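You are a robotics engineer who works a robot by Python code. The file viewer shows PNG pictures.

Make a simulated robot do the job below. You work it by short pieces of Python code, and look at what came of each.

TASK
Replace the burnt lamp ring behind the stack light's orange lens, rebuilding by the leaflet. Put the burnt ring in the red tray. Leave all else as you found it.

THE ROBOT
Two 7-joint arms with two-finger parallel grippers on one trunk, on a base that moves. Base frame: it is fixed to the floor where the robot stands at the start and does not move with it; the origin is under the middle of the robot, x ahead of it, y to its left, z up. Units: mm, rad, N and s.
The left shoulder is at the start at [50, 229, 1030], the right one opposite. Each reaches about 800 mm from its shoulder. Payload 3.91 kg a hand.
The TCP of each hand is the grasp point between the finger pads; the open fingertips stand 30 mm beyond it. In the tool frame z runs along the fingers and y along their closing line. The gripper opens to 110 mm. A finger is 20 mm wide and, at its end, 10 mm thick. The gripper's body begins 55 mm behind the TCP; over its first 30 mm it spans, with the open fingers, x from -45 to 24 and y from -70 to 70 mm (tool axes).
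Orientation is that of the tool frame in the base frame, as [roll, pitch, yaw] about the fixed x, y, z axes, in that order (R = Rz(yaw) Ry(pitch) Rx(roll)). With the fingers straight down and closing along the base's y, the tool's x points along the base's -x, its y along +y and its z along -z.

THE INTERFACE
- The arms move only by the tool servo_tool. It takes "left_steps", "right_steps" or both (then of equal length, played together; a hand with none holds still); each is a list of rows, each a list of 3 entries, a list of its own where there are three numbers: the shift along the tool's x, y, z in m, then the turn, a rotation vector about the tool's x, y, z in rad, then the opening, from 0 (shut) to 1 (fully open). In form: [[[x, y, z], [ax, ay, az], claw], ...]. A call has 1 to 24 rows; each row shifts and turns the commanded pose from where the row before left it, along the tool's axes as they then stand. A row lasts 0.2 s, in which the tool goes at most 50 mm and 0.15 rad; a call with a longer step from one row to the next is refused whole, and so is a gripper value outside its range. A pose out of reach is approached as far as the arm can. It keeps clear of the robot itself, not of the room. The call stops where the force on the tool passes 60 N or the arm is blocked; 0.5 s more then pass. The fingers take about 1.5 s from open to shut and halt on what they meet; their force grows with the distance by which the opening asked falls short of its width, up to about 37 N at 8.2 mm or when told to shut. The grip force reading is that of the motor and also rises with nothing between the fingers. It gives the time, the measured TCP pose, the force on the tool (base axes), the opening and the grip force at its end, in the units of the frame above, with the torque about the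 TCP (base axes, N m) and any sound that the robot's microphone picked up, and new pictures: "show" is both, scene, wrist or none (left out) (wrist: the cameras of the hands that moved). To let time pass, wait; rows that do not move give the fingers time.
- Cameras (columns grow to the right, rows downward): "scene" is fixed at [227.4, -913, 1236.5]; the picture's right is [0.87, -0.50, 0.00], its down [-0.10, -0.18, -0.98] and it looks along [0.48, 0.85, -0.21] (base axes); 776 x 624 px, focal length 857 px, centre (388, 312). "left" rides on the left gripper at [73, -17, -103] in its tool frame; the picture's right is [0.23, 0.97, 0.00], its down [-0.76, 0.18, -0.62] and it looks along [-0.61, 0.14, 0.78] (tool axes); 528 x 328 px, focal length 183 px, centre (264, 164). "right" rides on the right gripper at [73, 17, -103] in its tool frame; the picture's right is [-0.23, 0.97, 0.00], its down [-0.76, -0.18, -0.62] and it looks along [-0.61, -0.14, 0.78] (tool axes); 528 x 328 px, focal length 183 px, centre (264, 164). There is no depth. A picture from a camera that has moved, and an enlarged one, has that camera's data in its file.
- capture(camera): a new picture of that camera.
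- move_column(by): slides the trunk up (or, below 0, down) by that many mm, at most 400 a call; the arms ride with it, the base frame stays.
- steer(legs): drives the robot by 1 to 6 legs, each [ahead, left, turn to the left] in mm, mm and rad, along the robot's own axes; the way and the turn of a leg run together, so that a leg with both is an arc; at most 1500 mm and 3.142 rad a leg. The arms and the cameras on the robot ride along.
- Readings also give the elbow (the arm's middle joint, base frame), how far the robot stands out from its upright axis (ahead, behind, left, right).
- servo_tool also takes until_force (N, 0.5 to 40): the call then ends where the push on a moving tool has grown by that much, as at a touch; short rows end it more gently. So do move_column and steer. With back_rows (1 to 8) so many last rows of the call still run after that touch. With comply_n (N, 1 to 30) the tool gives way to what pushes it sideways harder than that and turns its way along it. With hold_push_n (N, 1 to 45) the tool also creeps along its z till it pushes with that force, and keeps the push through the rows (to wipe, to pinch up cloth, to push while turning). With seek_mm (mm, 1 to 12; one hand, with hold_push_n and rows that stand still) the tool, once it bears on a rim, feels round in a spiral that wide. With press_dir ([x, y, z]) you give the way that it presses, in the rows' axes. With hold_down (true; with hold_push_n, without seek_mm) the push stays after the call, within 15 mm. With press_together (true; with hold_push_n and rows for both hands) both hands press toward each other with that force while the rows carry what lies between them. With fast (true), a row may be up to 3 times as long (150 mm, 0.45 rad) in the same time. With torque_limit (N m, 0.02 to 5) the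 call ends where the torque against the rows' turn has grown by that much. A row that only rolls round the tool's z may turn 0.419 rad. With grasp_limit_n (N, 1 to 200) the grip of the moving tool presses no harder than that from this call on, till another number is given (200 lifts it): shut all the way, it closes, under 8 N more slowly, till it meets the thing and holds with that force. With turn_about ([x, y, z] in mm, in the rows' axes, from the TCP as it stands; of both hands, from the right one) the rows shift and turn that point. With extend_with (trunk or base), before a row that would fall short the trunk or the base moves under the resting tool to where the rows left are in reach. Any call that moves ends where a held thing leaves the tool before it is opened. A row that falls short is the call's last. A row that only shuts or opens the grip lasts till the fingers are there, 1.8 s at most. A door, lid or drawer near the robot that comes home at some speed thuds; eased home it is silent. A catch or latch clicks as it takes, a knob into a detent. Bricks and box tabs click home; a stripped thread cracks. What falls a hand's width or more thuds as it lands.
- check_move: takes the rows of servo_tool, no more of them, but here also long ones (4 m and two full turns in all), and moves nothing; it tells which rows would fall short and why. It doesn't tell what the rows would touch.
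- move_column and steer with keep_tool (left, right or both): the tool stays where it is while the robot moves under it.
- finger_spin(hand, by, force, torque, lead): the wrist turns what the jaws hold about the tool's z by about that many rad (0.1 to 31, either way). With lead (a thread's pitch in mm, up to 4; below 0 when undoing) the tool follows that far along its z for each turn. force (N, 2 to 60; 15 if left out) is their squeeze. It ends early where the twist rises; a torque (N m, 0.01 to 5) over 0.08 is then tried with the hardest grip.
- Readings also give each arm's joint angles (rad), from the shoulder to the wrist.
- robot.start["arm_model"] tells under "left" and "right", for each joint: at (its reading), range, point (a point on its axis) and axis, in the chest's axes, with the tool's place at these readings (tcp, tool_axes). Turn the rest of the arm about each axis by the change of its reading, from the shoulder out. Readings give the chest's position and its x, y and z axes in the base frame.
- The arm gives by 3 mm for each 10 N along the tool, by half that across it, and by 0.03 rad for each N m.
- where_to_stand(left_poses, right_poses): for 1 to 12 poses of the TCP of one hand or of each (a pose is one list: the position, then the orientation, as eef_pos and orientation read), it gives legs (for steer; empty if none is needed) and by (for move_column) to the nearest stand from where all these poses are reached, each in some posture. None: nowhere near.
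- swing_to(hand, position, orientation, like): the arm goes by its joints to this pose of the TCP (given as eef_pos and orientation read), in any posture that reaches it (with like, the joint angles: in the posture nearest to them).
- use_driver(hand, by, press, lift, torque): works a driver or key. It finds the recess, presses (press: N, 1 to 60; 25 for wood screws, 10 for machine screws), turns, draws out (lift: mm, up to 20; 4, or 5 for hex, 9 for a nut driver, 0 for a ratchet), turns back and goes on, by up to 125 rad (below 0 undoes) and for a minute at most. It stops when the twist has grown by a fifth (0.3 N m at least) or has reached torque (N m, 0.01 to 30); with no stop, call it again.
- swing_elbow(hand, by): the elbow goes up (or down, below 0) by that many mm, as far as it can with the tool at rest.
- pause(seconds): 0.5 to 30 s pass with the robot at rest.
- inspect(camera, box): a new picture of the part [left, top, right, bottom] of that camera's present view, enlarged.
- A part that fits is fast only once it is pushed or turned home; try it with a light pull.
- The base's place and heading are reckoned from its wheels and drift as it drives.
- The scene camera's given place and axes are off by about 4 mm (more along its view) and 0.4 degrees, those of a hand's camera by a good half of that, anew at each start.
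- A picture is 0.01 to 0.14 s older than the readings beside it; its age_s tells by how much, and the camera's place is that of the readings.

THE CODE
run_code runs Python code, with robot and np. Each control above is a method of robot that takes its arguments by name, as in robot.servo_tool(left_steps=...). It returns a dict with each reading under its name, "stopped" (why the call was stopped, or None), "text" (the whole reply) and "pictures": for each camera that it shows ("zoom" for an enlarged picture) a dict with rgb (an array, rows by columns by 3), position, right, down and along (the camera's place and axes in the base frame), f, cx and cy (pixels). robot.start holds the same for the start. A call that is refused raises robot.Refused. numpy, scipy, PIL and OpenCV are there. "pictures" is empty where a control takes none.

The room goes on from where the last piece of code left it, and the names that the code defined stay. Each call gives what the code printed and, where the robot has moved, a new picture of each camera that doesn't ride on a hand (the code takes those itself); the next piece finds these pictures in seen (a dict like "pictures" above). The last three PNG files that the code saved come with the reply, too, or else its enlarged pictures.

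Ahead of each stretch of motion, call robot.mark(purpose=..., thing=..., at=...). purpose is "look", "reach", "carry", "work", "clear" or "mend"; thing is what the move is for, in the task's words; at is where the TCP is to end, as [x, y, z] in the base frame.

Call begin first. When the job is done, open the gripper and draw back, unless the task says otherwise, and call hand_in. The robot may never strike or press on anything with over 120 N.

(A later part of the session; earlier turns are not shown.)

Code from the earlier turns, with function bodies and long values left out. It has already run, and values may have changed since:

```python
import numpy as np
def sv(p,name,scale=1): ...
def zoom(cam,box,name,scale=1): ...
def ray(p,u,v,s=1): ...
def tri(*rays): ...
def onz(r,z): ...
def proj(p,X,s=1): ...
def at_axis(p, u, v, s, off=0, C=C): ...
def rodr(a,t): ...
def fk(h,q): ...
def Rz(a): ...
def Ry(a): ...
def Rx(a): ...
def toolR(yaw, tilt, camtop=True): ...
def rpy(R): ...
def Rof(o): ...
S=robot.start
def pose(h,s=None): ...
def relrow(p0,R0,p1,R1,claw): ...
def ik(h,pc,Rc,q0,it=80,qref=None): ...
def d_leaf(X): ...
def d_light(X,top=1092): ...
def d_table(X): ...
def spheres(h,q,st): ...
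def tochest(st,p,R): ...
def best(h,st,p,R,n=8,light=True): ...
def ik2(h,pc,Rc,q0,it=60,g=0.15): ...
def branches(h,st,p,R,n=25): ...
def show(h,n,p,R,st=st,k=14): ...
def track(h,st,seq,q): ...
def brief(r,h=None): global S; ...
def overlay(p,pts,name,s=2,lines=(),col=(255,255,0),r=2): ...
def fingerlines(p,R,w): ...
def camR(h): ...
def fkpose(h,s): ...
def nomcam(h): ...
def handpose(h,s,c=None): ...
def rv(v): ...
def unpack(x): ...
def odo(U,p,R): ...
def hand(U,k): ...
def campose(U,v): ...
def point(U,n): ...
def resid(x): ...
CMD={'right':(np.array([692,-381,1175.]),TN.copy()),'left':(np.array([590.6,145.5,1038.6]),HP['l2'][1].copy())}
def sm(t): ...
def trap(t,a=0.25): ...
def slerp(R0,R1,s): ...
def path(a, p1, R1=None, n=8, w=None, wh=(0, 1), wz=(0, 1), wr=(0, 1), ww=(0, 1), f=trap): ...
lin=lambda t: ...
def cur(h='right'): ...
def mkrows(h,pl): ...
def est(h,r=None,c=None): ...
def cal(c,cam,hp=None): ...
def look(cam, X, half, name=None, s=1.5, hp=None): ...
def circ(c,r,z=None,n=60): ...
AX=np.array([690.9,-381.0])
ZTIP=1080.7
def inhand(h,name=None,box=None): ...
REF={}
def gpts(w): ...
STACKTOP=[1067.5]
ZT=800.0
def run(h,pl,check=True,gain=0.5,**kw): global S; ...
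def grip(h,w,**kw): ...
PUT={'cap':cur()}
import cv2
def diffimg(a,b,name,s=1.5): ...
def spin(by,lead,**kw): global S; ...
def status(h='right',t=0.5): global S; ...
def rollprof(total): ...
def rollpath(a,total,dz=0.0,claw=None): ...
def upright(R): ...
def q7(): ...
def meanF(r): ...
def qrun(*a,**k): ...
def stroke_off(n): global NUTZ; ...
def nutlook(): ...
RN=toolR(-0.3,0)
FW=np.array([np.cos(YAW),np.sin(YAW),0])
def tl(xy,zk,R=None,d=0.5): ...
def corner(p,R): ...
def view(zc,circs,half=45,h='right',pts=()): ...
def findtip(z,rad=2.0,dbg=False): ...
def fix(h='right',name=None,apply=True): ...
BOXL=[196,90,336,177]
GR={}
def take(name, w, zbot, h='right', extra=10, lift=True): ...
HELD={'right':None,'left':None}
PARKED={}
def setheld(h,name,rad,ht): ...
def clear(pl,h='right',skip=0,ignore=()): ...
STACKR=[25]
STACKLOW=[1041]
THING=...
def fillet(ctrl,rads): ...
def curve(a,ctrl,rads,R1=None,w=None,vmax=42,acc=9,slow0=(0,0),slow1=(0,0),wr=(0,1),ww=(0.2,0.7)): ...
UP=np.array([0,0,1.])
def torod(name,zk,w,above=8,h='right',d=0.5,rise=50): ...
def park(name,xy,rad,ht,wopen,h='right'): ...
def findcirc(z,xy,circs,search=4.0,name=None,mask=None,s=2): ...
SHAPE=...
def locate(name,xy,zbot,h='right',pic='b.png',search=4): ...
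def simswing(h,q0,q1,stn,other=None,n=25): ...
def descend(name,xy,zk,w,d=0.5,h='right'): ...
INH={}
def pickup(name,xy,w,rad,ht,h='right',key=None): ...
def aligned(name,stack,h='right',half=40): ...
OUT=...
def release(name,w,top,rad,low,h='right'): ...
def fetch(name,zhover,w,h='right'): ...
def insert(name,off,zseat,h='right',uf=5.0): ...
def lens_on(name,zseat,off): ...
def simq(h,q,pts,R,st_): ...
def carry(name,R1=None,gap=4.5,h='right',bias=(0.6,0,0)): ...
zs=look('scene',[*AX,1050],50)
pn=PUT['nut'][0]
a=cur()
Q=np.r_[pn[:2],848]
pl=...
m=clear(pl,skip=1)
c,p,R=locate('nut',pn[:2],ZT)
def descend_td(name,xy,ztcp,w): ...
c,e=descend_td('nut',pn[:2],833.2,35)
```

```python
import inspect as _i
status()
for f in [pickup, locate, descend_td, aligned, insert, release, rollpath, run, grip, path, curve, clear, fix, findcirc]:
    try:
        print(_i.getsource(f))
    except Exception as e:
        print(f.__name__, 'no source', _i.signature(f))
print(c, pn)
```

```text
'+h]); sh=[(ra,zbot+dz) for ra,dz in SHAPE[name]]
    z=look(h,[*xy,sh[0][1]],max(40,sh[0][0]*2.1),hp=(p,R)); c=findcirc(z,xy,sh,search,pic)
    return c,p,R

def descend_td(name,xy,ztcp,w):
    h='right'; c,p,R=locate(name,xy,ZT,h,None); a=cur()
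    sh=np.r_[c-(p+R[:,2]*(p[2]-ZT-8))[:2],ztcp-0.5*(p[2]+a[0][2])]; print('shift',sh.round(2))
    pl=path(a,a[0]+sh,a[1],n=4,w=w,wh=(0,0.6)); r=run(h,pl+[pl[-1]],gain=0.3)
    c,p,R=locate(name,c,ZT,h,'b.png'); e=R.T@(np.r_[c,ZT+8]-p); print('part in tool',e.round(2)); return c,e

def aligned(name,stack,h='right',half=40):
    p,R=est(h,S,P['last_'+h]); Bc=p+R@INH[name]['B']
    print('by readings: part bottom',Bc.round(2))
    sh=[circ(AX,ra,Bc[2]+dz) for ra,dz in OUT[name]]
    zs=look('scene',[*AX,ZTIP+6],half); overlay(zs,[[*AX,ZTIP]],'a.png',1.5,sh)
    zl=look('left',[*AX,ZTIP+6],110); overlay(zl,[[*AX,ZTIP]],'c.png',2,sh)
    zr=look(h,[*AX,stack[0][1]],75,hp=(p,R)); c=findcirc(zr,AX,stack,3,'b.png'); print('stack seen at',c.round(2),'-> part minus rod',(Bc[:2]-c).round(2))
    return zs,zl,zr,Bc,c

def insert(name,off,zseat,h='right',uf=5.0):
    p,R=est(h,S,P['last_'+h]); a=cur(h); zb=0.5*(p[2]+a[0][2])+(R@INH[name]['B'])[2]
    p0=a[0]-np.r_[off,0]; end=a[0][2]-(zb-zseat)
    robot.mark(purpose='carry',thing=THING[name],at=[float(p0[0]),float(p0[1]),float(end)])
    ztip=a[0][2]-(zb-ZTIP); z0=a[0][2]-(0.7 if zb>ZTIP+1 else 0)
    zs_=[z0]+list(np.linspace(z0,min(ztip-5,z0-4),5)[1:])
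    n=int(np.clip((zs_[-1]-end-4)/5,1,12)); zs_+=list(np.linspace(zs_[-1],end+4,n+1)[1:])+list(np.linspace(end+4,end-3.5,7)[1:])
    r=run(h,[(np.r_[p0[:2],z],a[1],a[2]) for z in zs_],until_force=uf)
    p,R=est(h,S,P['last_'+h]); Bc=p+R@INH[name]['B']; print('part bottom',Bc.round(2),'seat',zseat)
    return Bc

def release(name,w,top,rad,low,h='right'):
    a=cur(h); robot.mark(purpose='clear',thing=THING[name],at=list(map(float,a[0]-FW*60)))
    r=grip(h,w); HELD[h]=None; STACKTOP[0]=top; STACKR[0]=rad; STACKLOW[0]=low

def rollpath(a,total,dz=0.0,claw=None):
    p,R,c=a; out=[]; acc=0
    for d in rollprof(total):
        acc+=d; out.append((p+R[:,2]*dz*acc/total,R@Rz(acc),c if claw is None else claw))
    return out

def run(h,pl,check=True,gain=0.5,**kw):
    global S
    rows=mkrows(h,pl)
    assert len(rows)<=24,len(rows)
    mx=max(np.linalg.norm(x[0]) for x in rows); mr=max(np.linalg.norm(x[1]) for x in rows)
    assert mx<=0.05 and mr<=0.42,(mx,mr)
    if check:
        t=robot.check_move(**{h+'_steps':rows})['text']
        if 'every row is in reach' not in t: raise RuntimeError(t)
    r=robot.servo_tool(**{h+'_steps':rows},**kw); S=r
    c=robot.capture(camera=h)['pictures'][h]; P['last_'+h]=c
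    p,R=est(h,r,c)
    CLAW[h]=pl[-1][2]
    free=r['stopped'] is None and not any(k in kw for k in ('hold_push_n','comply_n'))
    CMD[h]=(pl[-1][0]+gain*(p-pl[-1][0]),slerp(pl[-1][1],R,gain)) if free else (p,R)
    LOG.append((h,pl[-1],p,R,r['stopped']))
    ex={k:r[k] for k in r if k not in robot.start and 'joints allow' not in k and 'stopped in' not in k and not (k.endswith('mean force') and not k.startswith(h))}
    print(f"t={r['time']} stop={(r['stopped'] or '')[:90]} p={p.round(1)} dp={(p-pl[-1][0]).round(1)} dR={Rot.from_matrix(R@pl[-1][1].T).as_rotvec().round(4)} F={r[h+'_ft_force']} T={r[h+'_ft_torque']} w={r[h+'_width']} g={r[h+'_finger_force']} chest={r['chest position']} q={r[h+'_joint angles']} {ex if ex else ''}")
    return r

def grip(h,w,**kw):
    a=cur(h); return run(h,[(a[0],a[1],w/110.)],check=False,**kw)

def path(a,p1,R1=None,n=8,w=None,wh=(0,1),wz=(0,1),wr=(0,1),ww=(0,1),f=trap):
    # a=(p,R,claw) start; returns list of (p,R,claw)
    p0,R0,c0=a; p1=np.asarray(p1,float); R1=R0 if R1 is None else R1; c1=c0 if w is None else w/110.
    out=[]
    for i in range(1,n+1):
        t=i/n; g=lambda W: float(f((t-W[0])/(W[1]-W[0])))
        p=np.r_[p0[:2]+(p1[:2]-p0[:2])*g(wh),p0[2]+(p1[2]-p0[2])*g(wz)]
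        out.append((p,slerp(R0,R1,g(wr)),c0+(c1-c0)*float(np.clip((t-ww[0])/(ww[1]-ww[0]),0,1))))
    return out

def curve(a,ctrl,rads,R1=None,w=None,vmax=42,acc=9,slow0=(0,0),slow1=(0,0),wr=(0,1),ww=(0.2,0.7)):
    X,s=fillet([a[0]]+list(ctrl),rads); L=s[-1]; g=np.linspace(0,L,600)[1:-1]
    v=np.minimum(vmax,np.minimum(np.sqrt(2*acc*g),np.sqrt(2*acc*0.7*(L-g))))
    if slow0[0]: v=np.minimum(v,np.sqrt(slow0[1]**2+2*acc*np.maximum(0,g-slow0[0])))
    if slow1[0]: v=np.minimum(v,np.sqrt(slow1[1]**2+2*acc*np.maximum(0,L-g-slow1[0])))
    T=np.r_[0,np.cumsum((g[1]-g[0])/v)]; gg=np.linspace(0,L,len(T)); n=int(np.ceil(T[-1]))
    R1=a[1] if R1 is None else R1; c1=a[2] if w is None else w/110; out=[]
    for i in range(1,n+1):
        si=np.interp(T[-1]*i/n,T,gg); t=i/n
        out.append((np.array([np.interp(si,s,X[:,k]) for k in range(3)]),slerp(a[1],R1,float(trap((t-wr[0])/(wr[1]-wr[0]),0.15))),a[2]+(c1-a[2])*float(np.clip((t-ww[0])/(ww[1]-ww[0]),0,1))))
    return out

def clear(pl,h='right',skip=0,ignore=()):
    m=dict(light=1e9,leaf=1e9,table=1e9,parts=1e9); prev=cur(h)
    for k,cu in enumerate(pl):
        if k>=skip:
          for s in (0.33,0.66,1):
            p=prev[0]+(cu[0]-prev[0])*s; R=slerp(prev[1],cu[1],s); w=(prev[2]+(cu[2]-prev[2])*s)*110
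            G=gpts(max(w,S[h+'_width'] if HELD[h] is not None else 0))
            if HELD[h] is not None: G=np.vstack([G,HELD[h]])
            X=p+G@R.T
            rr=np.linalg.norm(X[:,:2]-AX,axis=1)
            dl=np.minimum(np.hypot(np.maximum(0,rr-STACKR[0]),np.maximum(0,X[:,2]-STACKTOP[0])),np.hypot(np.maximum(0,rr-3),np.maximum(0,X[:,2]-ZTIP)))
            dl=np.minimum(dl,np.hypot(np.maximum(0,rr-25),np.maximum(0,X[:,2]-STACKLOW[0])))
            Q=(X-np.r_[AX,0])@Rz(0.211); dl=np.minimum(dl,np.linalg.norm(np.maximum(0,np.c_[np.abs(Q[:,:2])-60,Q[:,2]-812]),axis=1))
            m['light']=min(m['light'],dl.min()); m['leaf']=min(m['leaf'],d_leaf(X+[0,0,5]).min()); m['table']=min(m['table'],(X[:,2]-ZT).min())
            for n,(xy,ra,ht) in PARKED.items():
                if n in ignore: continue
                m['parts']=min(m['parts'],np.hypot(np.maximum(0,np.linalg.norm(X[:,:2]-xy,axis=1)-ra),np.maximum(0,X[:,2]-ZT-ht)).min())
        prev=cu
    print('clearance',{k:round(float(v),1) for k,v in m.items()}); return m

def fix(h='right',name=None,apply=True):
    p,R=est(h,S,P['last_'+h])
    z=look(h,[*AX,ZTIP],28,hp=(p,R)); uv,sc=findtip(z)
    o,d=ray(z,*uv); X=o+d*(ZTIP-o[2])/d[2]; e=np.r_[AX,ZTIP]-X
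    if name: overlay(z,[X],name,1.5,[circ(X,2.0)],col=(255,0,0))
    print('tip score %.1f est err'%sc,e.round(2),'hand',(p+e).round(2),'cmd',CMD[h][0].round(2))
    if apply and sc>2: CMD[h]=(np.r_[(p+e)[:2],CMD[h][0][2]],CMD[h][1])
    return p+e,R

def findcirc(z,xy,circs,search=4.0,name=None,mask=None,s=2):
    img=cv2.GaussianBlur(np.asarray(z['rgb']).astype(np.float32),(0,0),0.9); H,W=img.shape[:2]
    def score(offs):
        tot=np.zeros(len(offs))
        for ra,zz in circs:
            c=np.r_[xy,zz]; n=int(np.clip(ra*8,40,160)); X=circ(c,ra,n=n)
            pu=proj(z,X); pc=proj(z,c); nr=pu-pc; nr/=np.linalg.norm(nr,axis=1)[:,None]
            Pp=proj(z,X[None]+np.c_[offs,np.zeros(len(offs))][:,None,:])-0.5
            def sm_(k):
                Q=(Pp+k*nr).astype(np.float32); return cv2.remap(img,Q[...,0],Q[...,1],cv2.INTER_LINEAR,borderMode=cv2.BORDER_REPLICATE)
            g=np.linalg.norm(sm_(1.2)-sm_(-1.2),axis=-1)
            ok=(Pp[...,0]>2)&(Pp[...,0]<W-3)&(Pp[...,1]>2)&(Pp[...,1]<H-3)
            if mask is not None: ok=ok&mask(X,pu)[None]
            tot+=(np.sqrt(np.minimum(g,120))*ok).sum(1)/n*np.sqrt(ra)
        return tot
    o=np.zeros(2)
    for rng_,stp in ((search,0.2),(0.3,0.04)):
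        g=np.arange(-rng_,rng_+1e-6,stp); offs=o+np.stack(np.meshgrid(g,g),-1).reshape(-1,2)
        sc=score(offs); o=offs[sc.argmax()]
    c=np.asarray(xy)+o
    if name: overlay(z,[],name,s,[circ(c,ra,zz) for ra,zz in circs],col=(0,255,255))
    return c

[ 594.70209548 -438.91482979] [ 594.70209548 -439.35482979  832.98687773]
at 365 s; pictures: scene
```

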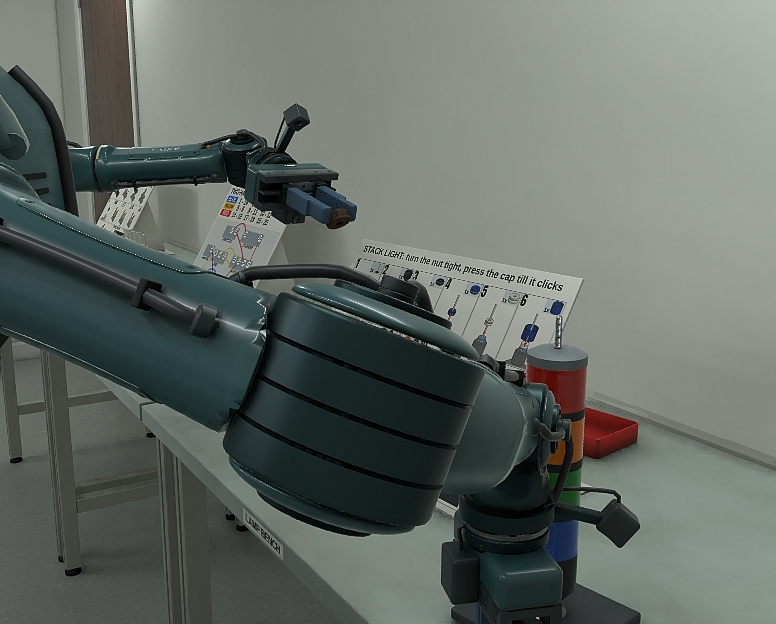

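```python
status()
print(SHAPE['nut'], OUT['nut'], SHAPE.get('cap'), OUT.get('cap'), PARKED, STACKTOP, STACKR, STACKLOW, PUT, GR.keys())
cc,p,R=locate('nut',c,ZT,'right','b.png'); print(cc,p,R.T@(np.r_[cc,ZT+8]-p)); print(cur()[0])
```

```text
t=365.2 p=[ 595.3 -439.7  833.6] z_axis=[-3.e-03  7.e-04 -1.e+00] yaw=-0.304 F=[0.2, -0.5, -0.5] T=[-0.02, -0.03, -0.02] w=35.3 g=0.0 q=[1.243, 0.867, -1.693, 1.714, 1.297, -1.241, -2.091] chest=[198.1, -130.4, 1197.8] {'left_mean force': [-0.18, -0.09, -0.25], 'right_mean force': [-0.23, 0.03, -0.04]}
[(12.3, 14.1), (3.3, 14.1)] [(7.5, 0), (13, 4.6)] [(3.8, 14.7), (7.5, 10.8)] [(7.5, 0)] {'cap': (array([ 599.78726775, -487.47083282]), 7.5, 15), 'nut': (array([ 594.70209548, -439.35482979]), 13, 14)} [1053] [25] [1049] {'cap': (array([ 599.78726775, -487.47083282,  830.0226375 ]), array([[-9.99997330e-01,  2.13804137e-03, -8.77000853e-04],
       [ 2.13773188e-03,  9.99997653e-01,  3.53681060e-04],
       [ 8.77754979e-04,  3.51805322e-04, -9.99999553e-01]]), 0.0), 'nut': (array([ 594.70209548, -439.35482979,  832.98687773]), array([[ 9.56633143e-01, -2.91271405e-01, -3.74138773e-03],
       [-2.91276250e-01, -9.56638641e-01, -8.10665528e-04],
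       [-3.34303238e-03,  1.86528690e-03, -9.99992672e-01]]), 0.19545454545454546), 'lid': (array([ 683.66800918, -261.48703575,  832.15859358]), array([[ 6.37028128e-01,  1.51729195e-01,  7.55760158e-01],
       [ 9.75285341e-02, -9.88422045e-01,  1.16232724e-01],
       [ 7.64645898e-01, -3.35334478e-04, -6.44450571e-01]]), 0.40454545454545454), 'rlens': (array([ 674.35614214, -185.10949954,  837.00134504]), array([[ 6.37603853e-01,  1.52280210e-01,  7.55163601e-01],
       [ 9.76103548e-02, -9.88337024e-01,  1.16885177e-01],
       [ 7.64155446e-01, -8.14652557e-04, -6.45031620e-01]]), 0.41363636363636364), 'sp1': (array([ 665.11890342, -113.58768653,  827.45057157]), array([[ 0.63393059,  0.14936176,  0.75883007],
       [ 0.09258054, -0.98877414,  0.11727977],
       [ 0.76782866, -0.00409434, -0.64064217]]), 0.21363636363636362), 'rring': (array([657.11708488, -58.52280645, 828.24136152]), array([[ 0.63644501,  0.15259471,  0.75607712],
       [ 0.09708444, -0.98828767,  0.11773741],
       [ 0.7651878 , -0.00153006, -0.64380533]]), 0.2318181818181818), 'div': (array([593.89195164, -75.70349411, 831.95514845]), array([[ 0.63286629,  0.1519417 ,  0.75920615],
       [ 0.09599638, -0.98838806,  0.11778683],
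       [ 0.76828702, -0.00166227, -0.64010334]]), 0.40454545454545454), 'olens': (array([ 591.97129129, -277.67568655,  837.85569938]), array([[ 6.36563863e-01,  1.55466183e-01,  7.55391762e-01],
       [ 9.97208342e-02, -9.87841035e-01,  1.19272145e-01],
       [ 7.64749765e-01, -5.96040963e-04, -6.44327123e-01]]), 0.41363636363636364), 'sp2': (array([ 595.44493001, -208.76819922,  827.65823879]), array([[ 6.35542117e-01,  1.47266907e-01,  7.57890939e-01],
       [ 9.44969066e-02, -9.89096775e-01,  1.12950893e-01],
       [ 7.66261412e-01, -1.66700624e-04, -6.42528925e-01]]), 0.21363636363636362)} dict_keys(['lid', 'rlens', 'sp1', 'rring', 'div', 'olens', 'sp2', 'burnt'])
[ 594.68209548 -439.09482979] [ 595.25532849 -439.74625825  833.64716739] [-0.66364009 -0.45639285 25.64919955]
[ 595.65684416 -439.83405465  833.38713197]
at 365 s; pictures: scene, b.png
```

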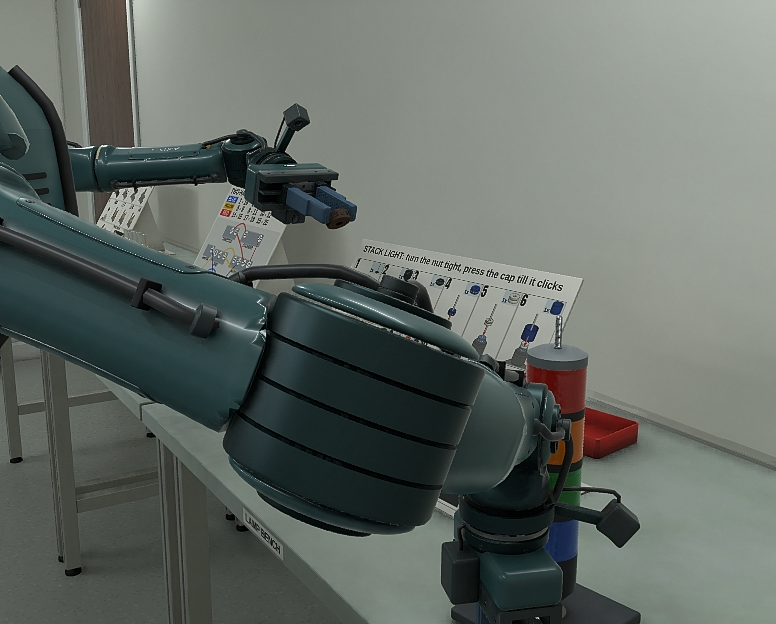

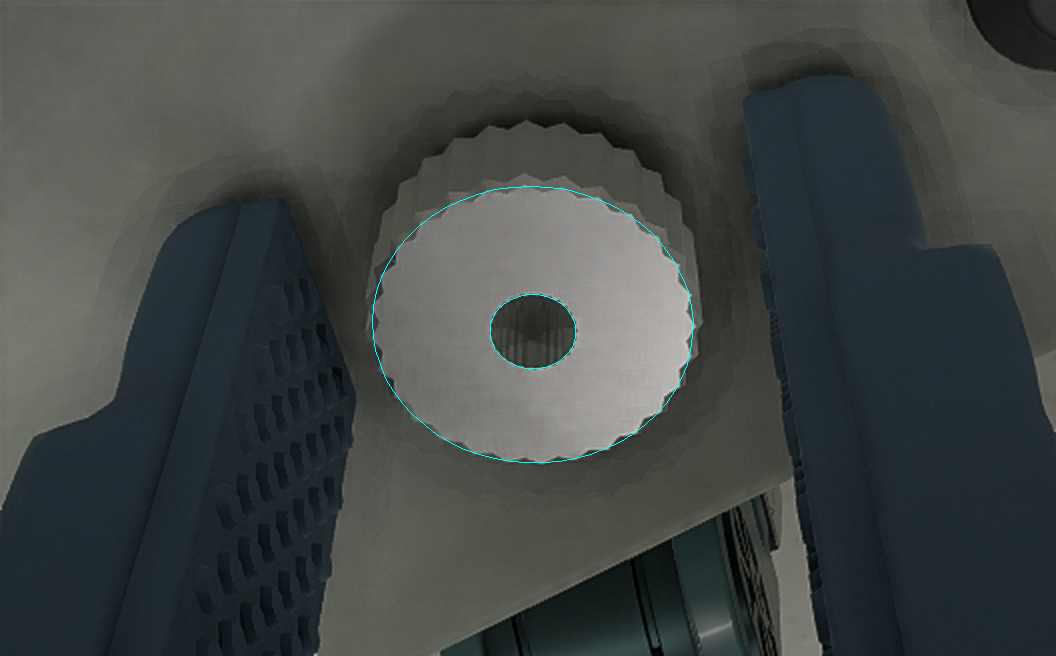

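```python
a=cur()
p1=a[0]+a[1]@np.array([-0.65,-0.3,0.4])
robot.mark(purpose='reach',thing=THING['nut'],at=list(map(float,p1)))
r=run('right',[(p1,a[1],31/110.),(p1,a[1],27/110.),(p1,a[1],21/110.),(p1,a[1],21/110.),(p1,a[1],21/110.)],check=False,gain=0.0)
name='nut';h='right'
cn,p,R=locate(name,c,ZT,h,'b.png',2.5)
p=np.r_[p[:2],0.5*(p[2]+CMD[h][0][2])]
INH[name]=dict(B=R.T@(np.r_[cn,ZT]-p),ax=R.T@UP,rad=13,ht=14)
X=np.vstack([circ(cn,13,ZT,24),circ(cn,13,ZT+14,24)]); HELD[h]=(X-p)@R
PARKED.pop('nut'); REF['nutP']=inhand(h,'c.png',BOXL)
print(INH['nut'])
```

```text
t=366.6 stop= p=[ 594.2 -439.3  832.9] dp=[-1.   0.1 -0.1] dR=[-0.0003  0.0018 -0.0009] F=[-0.3, -0.4, 0.4] T=[0.02, 0.01, 0.01] w=25.3 g=17.7 chest=[198.2, -130.4, 1197.8] q=[1.243, 0.867, -1.695, 1.719, 1.295, -1.241, -2.087] {'right_mean force': [0.3, -0.1, -0.1]}
{'B': array([ 0.79523912,  0.11989465, 32.93617084]), 'ax': array([-0.00305289,  0.00138848, -0.99999438]), 'rad': 13, 'ht': 14}
at 367 s; pictures: scene, b.png, c.png
```

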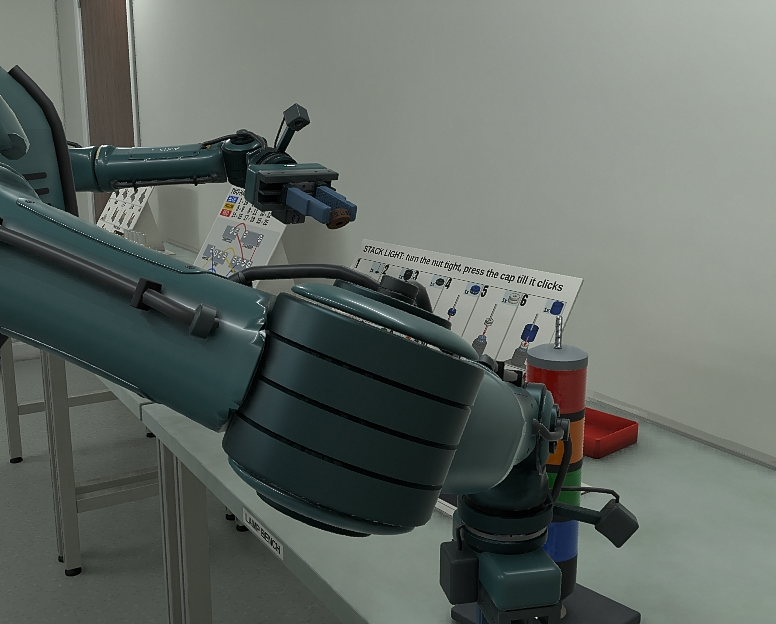

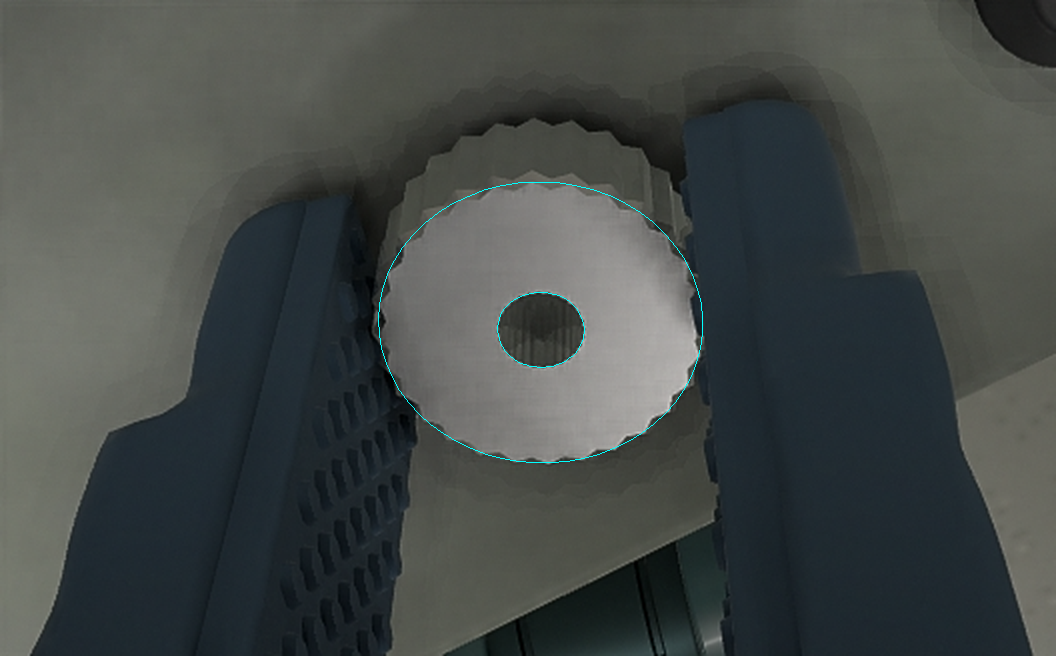

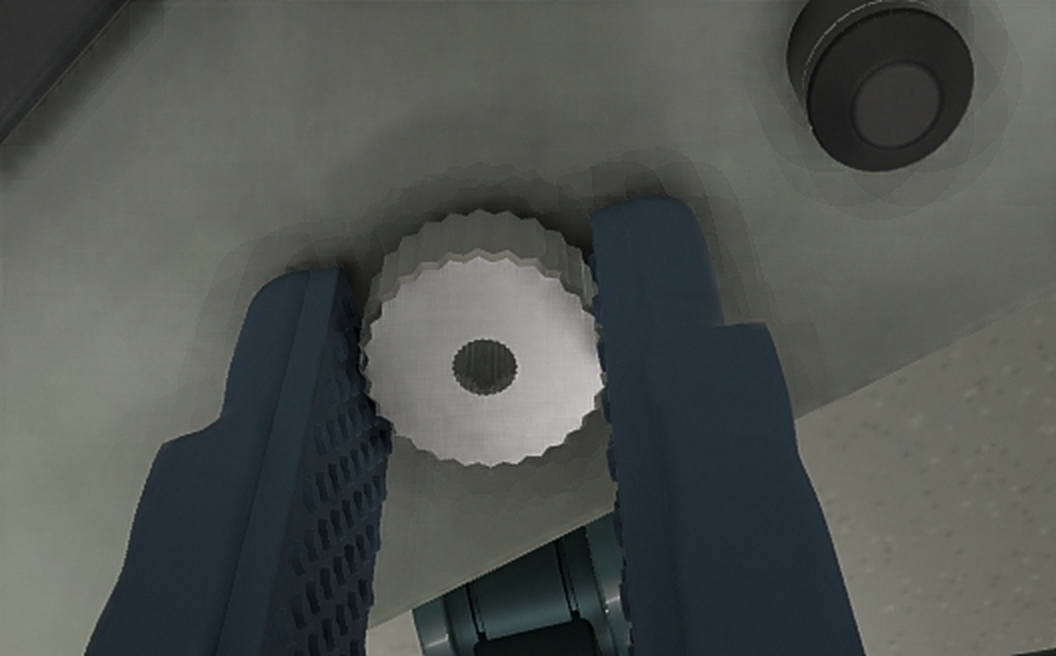

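```python
print(REF.keys())
for k in REF:
    if 'nut' in k: print(k, np.asarray(REF[k]['rgb']).shape, REF[k]['f'], REF[k]['cx'], REF[k]['cy'])
z=REF['nutP']
for k in REF:
    if 'nut' in k:
        z=REF[k]
        # nut top at tool z ~ 18.9
        for zt in (18.4,18.9,19.4):
            print(k,zt,findcirc(z,np.array([0.,0.]),[(3.3,zt)],2.5).round(2), findcirc(z,np.array([0.,0.]),[(12.3,zt),(3.3,zt)],2.5).round(2))
RN2=toolR(-0.05,0)
def carry_td(name,R1,dz=4):
    a=cur(); tgt=np.r_[AX,ZTIP+dz]-R1@INH[name]['B']; top=tgt+UP*9
    pl=curve(a,[np.r_[a[0][:2],top[2]],top,tgt],[(60,45),(25,7)],R1,slow0=(8,10),slow1=(14,8),wr=(0.4,0.85)); pl+=[pl[-1]]*2
    return pl,tgt
pl,tgt=carry_td('nut',RN2); print(len(pl),tgt); clear(pl,skip=2)
print(robot.check_move(right_steps=mkrows('right',pl))['text'])
pL,RL=est('left',S,robot.capture(camera='left')['pictures']['left']); print(pL)
```

```text
dict_keys(['cap', 'nut', 'lid0', 'lid', 'lidT', 'lidR', 'rlens0', 'rlens', 'rlensT', 'rlensR', 'sp10', 'sp1', 'sp1T', 'sp1R', 'rring0', 'rring', 'rringT', 'rringR', 'div0', 'div', 'divT', 'divR', 'olens0', 'olens', 'olensT', 'olensR', 'sp20', 'sp2', 'sp2T', 'sp2R', 'burnt0', 'burnt', 'newP', 'sp2P', 'olensP', 'divP', 'rringP', 'sp1P', 'rlensP', 'lidP', 'nutP'])
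nut (328, 528, 3) 1091.4 287.9 351.9
nutP (328, 528, 3) 690.0 256.5 279.0
nut 18.4 [0.96 0.24] [1.12 0.24]
nut 18.9 [0.68 0.16] [0.8  0.16]
nut 19.4 [0.4  0.08] [0.48 0.04]
nutP 18.4 [0.96 0.24] [1.  0.2]
nutP 18.9 [0.64 0.16] [0.72 0.08]
nutP 19.4 [0.36 0.08] [0.36 0.04]
18 [ 690.11174696 -380.8405098  1117.63617084]
clearance {'light': 10.8, 'leaf': 231.7, 'table': 25.3, 'parts': 20.6}
every row is in reach
[ 688.86669864   45.03160578 1134.37029821]
at 367 s; pictures: scene
```

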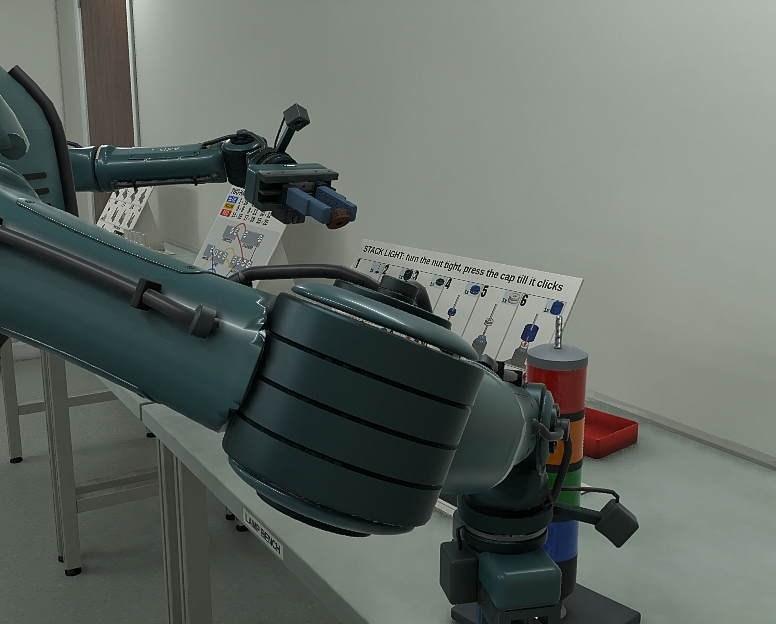

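```python
robot.mark(purpose='carry',thing=THING['nut'],at=list(map(float,tgt)))
r=run('right',pl)
zs,zl,zr,Bc,cs=aligned('nut',[(25,1049.1),(3.5,1052.8)],half=30)
```

```text
t=370.3 stop= p=[ 690.4 -381.7 1117.6] dp=[ 0.2 -0.9  0. ] dR=[-0.003   0.0047  0.0009] F=[0.2, -0.7, -0.5] T=[0.01, 0.02, -0.02] w=25.3 g=17.9 chest=[198.2, -130.5, 1198.9] q=[1.719, 0.56, -1.452, 1.398, 1.663, -1.792, -2.396] {'right_mean force': [0.1, 0.34, -0.76]}
by readings: part bottom [ 690.99 -381.97 1084.71]
stack seen at [ 691.52 -381.06] -> part minus rod [-0.53 -0.91]
at 370 s; pictures: scene, a.png, c.png, b.png
```

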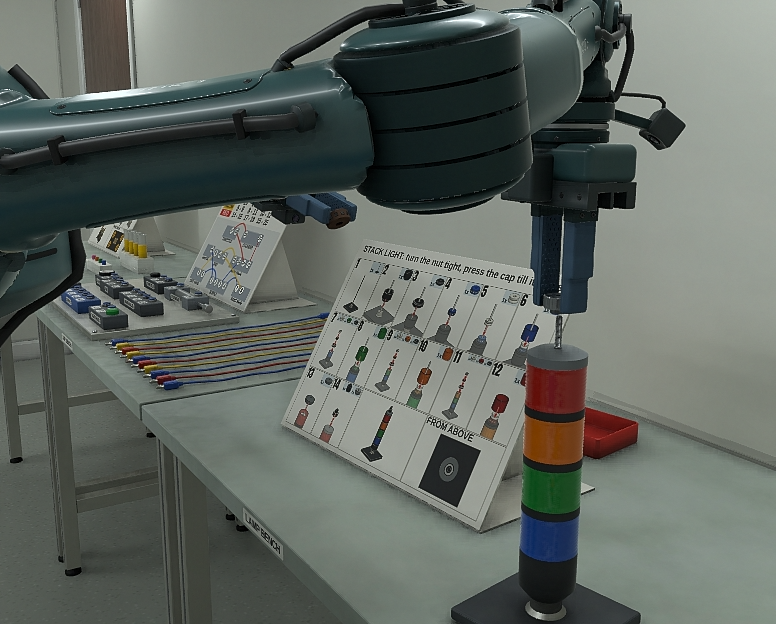

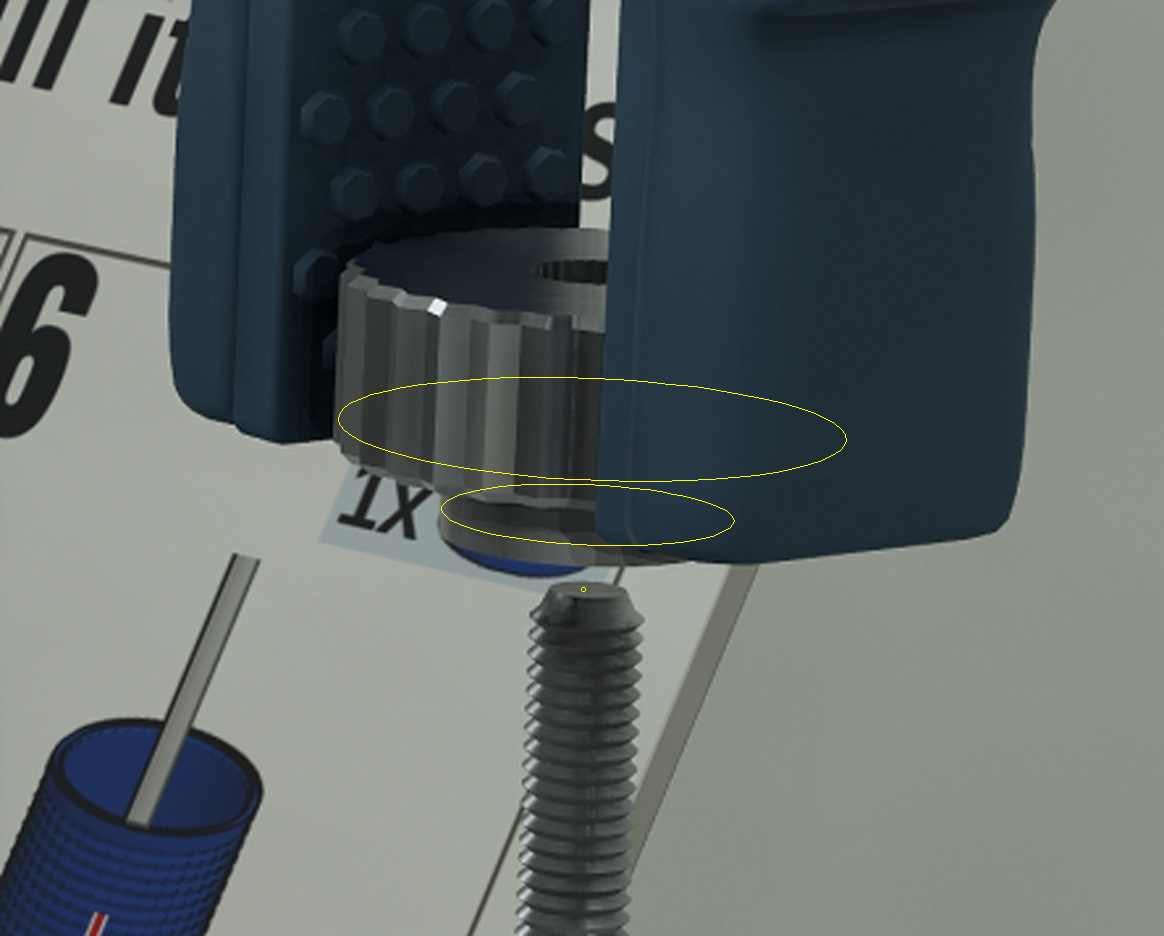

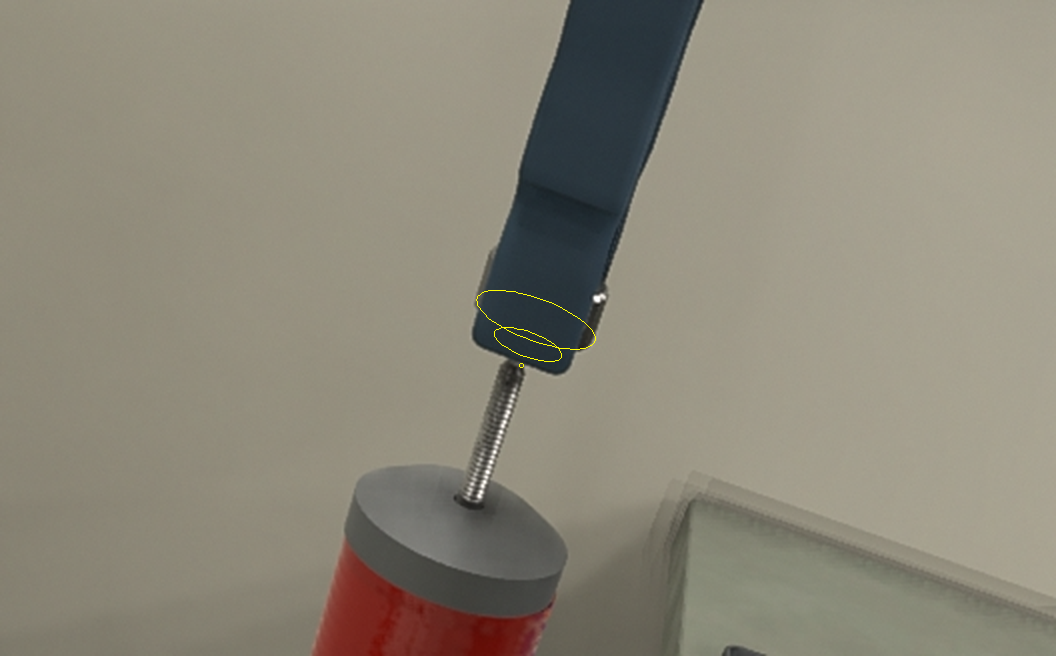

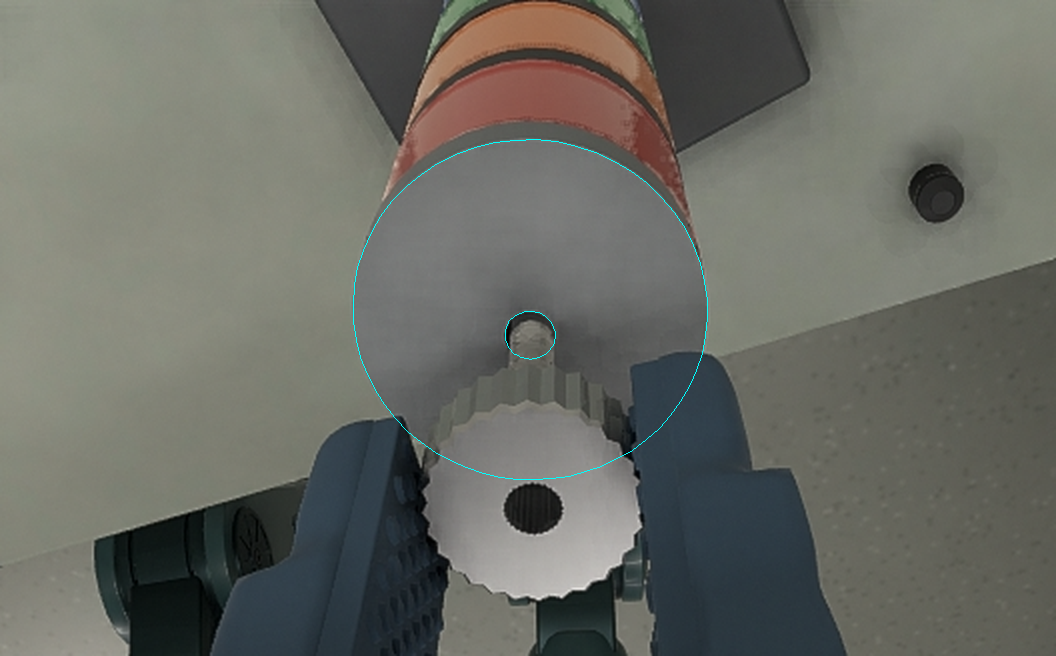

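```python
zl=look('left',[*AX,ZTIP],80)
print(zl['f'],zl['position'],zl['right'],zl['along'])
# rectify onto the vertical plane through the rod axis, facing the camera
def rectify(z,X0,w=22,zl_=(-32,24),s=16,name='a.png'):
    d=np.asarray(X0)-np.asarray(z['position']); d[2]=0; d/=np.linalg.norm(d); u=np.cross(d,UP)
    us=np.arange(-w,w,1/s); vs=np.arange(zl_[1],zl_[0],-1/s)
    X=np.asarray(X0)+us[None,:,None]*u+vs[:,None,None]*UP
    Q=(proj(z,X)-0.5).astype(np.float32)
    im=cv2.remap(np.asarray(z['rgb']),Q[...,0],Q[...,1],cv2.INTER_CUBIC)
    out=im.copy()
    for k in range(-w,w+1):
        x=int(round((k+w)*s)); cv2.line(out,(x,0),(x,14 if k%5 else 30),(255,255,0),1)
    cv2.line(out,(w*s,0),(w*s,out.shape[0]),(0,255,255),1)
    from PIL import Image
    Image.fromarray(out).save(name); print('u',u.round(3))
    return im.astype(float),us,vs
im,us,vs=rectify(zl,[*AX,ZTIP])
def edges(im,us,vs,v0,v1,n=4):
    pr=im[(vs>=v0)&(vs<=v1)].mean(0); g=np.linalg.norm(np.gradient(pr,axis=0),axis=1)
    from scipy.signal import find_peaks
    pk,_=find_peaks(g,height=g.max()*0.15); return [(round(float(us[k]),2),round(float(g[k]),1)) for k in pk]
for v in [(-24,-16),(-14,-8),(-7,-2),(9,12),(12,15)]: print(v,edges(im,us,vs,*v))
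zs=look('scene',[*AX,ZTIP],36); im2,us,vs=rectify(zs,[*AX,ZTIP],name='b.png')
for v in [(-24,-16),(-14,-8),(-7,-2),(3,4.5),(9,12),(12,15)]: print(v,edges(im2,us,vs,*v))
```

```text
1421.0 [ 690.22725119  129.98652757 1232.48713885] [-0.94837464 -0.22301062  0.22550344] [-0.04285649 -0.61439153 -0.78783651]
u [-1.    -0.001  0.   ]
(-24, -16) [(-4.12, 3.8), (-2.31, 6.2), (-1.56, 10.2), (0.0, 19.6), (0.81, 19.8), (1.5, 7.9)]
(-14, -8) [(-4.19, 5.9), (-0.06, 20.0), (0.81, 18.6), (1.5, 9.6)]
(-7, -2) [(-4.19, 9.7), (-3.12, 2.5), (0.06, 11.6), (0.81, 11.8), (1.44, 14.1)]
(9, 12) [(-13.38, 11.7), (-12.06, 3.8), (10.19, 5.0), (11.31, 4.3), (12.5, 16.0)]
(12, 15) [(-13.38, 11.9), (-12.06, 3.8), (9.69, 3.4), (10.19, 6.3), (11.31, 2.5), (12.5, 15.4)]
u [ 0.746 -0.666  0.   ]
(-24, -16) [(-19.25, 5.5), (-19.06, 4.4), (-18.81, 4.9), (-18.56, 5.4), (-18.25, 4.9), (-18.0, 5.2), (-17.75, 5.7), (-6.69, 3.8), (-2.69, 13.0), (-2.5, 8.9), (-2.0, 25.4), (0.88, 10.9), (1.5, 6.6), (2.31, 3.9), (2.88, 11.4), (3.12, 10.9)]
(-14, -8) [(-20.88, 3.6), (-20.62, 3.8), (-20.31, 4.0), (-20.12, 4.7), (-16.62, 10.6), (-16.12, 17.7), (-3.38, 5.7), (-2.69, 11.1), (-2.5, 7.7), (-2.0, 22.6), (2.44, 4.5), (2.81, 11.3), (3.44, 3.6)]
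(-7, -2) [(-20.88, 6.7), (-20.5, 3.6), (-20.25, 3.5), (-19.5, 5.3), (-19.06, 7.4), (-17.75, 5.8), (-2.69, 17.0), (-2.31, 9.6), (-2.0, 21.7), (2.12, 3.8), (2.38, 5.6), (2.88, 18.3), (3.12, 16.1), (4.69, 3.7), (4.88, 3.9), (5.12, 3.8), (5.38, 3.9), (5.62, 3.9), (5.88, 4.9)]
(3, 4.5) [(-12.75, 18.2), (-11.75, 24.9), (-11.19, 26.3), (-10.25, 9.1), (-10.0, 8.1), (-9.69, 21.9), (-9.44, 15.1), (-9.19, 8.0), (-8.88, 33.3), (-8.56, 9.6), (-8.38, 8.8), (-7.56, 28.3), (-7.25, 6.6), (-7.0, 9.1), (-1.75, 6.9), (0.44, 6.7), (20.88, 7.0), (21.06, 9.6)]
(9, 12) [(-21.69, 25.8), (-21.38, 9.7), (-21.19, 7.8), (-18.44, 10.0), (-16.12, 5.4), (-13.19, 33.2), (-12.81, 7.0), (-11.81, 11.5), (-10.5, 9.4), (-8.62, 9.1), (-8.0, 21.3), (-6.38, 11.3), (-5.44, 17.8), (-3.81, 24.1), (0.44, 11.4)]
(12, 15) [(-21.94, 54.8), (-13.19, 35.2), (-11.75, 12.0), (-10.44, 10.5), (-8.44, 11.0), (-8.0, 14.6), (-7.75, 16.3), (-5.38, 10.2), (-3.81, 14.9), (0.44, 8.8)]
at 370 s; pictures: a.png, b.png
```

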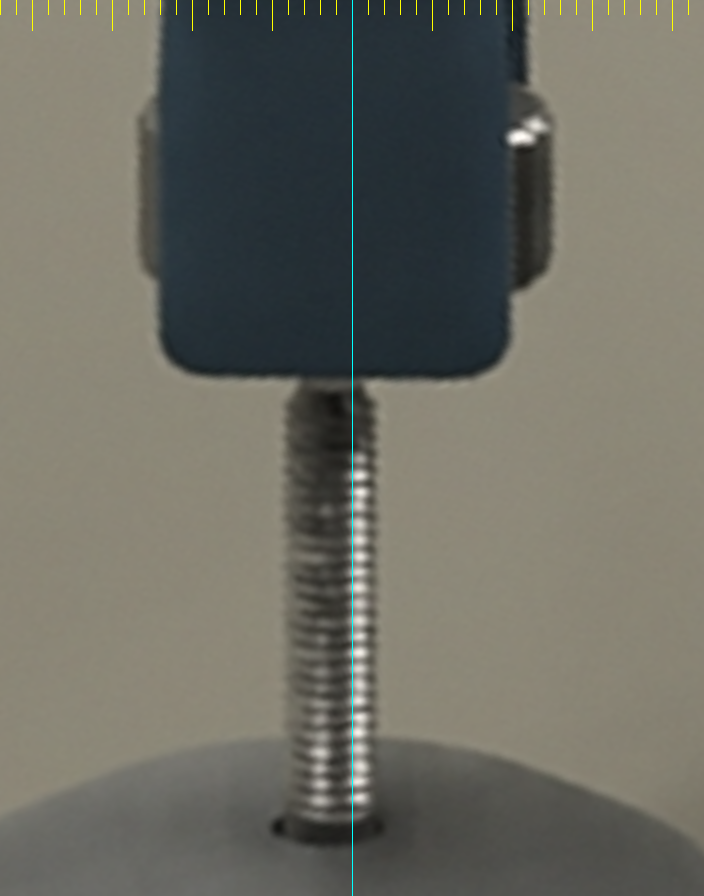

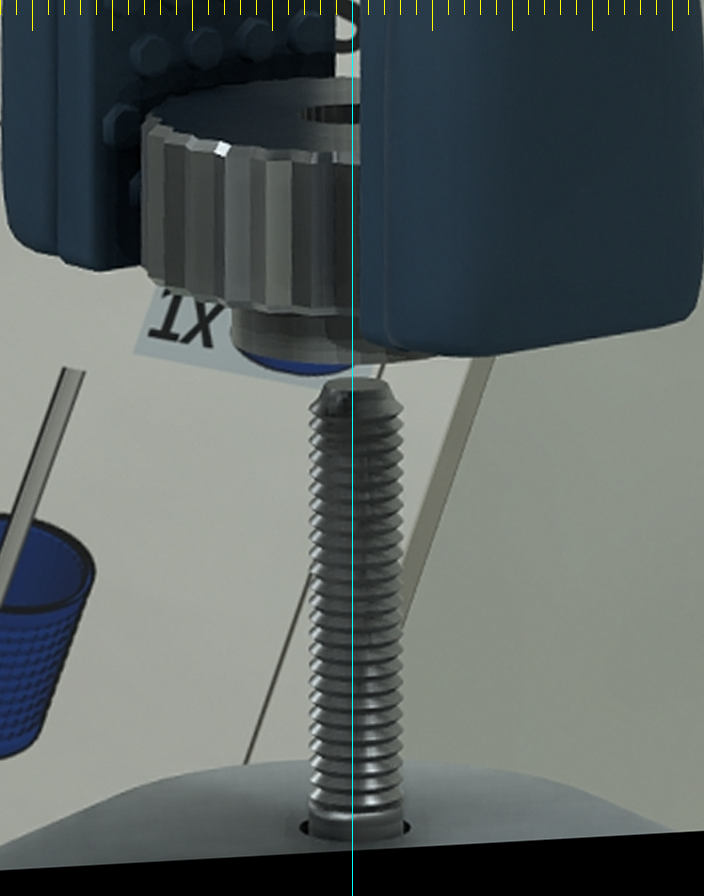

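```python
INH['nut']['B']=np.array([0.2,0.1,34.0])
a=cur(); p1=a[0]+[0.9,0.6,-1.0]
robot.mark(purpose='carry',thing=THING['nut'],at=list(map(float,p1)))
r=run('right',[(p1,a[1],a[2])]*2,check=False,gain=0.0)
def nutoff(z0=0):
    zl=look('left',[*AX,ZTIP],80); im,us,vs=rectify(zl,[*AX,ZTIP])
    for v in [(-14,-8),(9+z0,13+z0)]: print('L',v,edges(im,us,vs,*v))
    zs=look('scene',[*AX,ZTIP],36); im2,us,vs=rectify(zs,[*AX,ZTIP],name='b.png')
    for v in [(-7,-2),(3.3+z0,4.5+z0),(9+z0,12+z0)]: print('S',v,[e for e in edges(im2,us,vs,*v) if -14.5<e[0]<4 and e[1]>12])
nutoff(-1)
```

```text
t=370.8 stop= p=[ 690.7 -380.5 1116.2] dp=[-0.4  0.2 -0.4] dR=[-0.0014  0.003   0.0002] F=[-0.3, 0.6, -0.1] T=[-0.04, 0.03, -0.02] w=25.3 g=18.6 chest=[198.2, -130.5, 1198.9] q=[1.717, 0.557, -1.452, 1.396, 1.663, -1.791, -2.395] 
u [-1.    -0.001  0.   ]
L (-14, -8) [(-4.12, 6.9), (-0.06, 19.9), (0.81, 18.4), (1.5, 9.8)]
L (8, 12) [(-14.0, 11.7), (-12.81, 3.9), (9.0, 2.7), (9.56, 5.5), (10.69, 4.7), (11.88, 15.0)]
u [ 0.746 -0.666  0.   ]
S (-7, -2) [(-2.69, 18.4), (-2.0, 18.5), (2.88, 18.7), (3.12, 16.3)]
S (2.3, 3.5) [(-12.75, 22.8), (-10.88, 17.2), (-10.5, 13.6), (-9.69, 15.4), (-9.38, 51.1), (-8.81, 51.9), (-7.75, 40.0)]
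S (8, 11) [(-13.44, 33.7), (-12.0, 12.7), (-8.19, 22.5), (-5.62, 15.8), (-4.06, 24.9)]
at 371 s; pictures: scene, a.png, b.png
```

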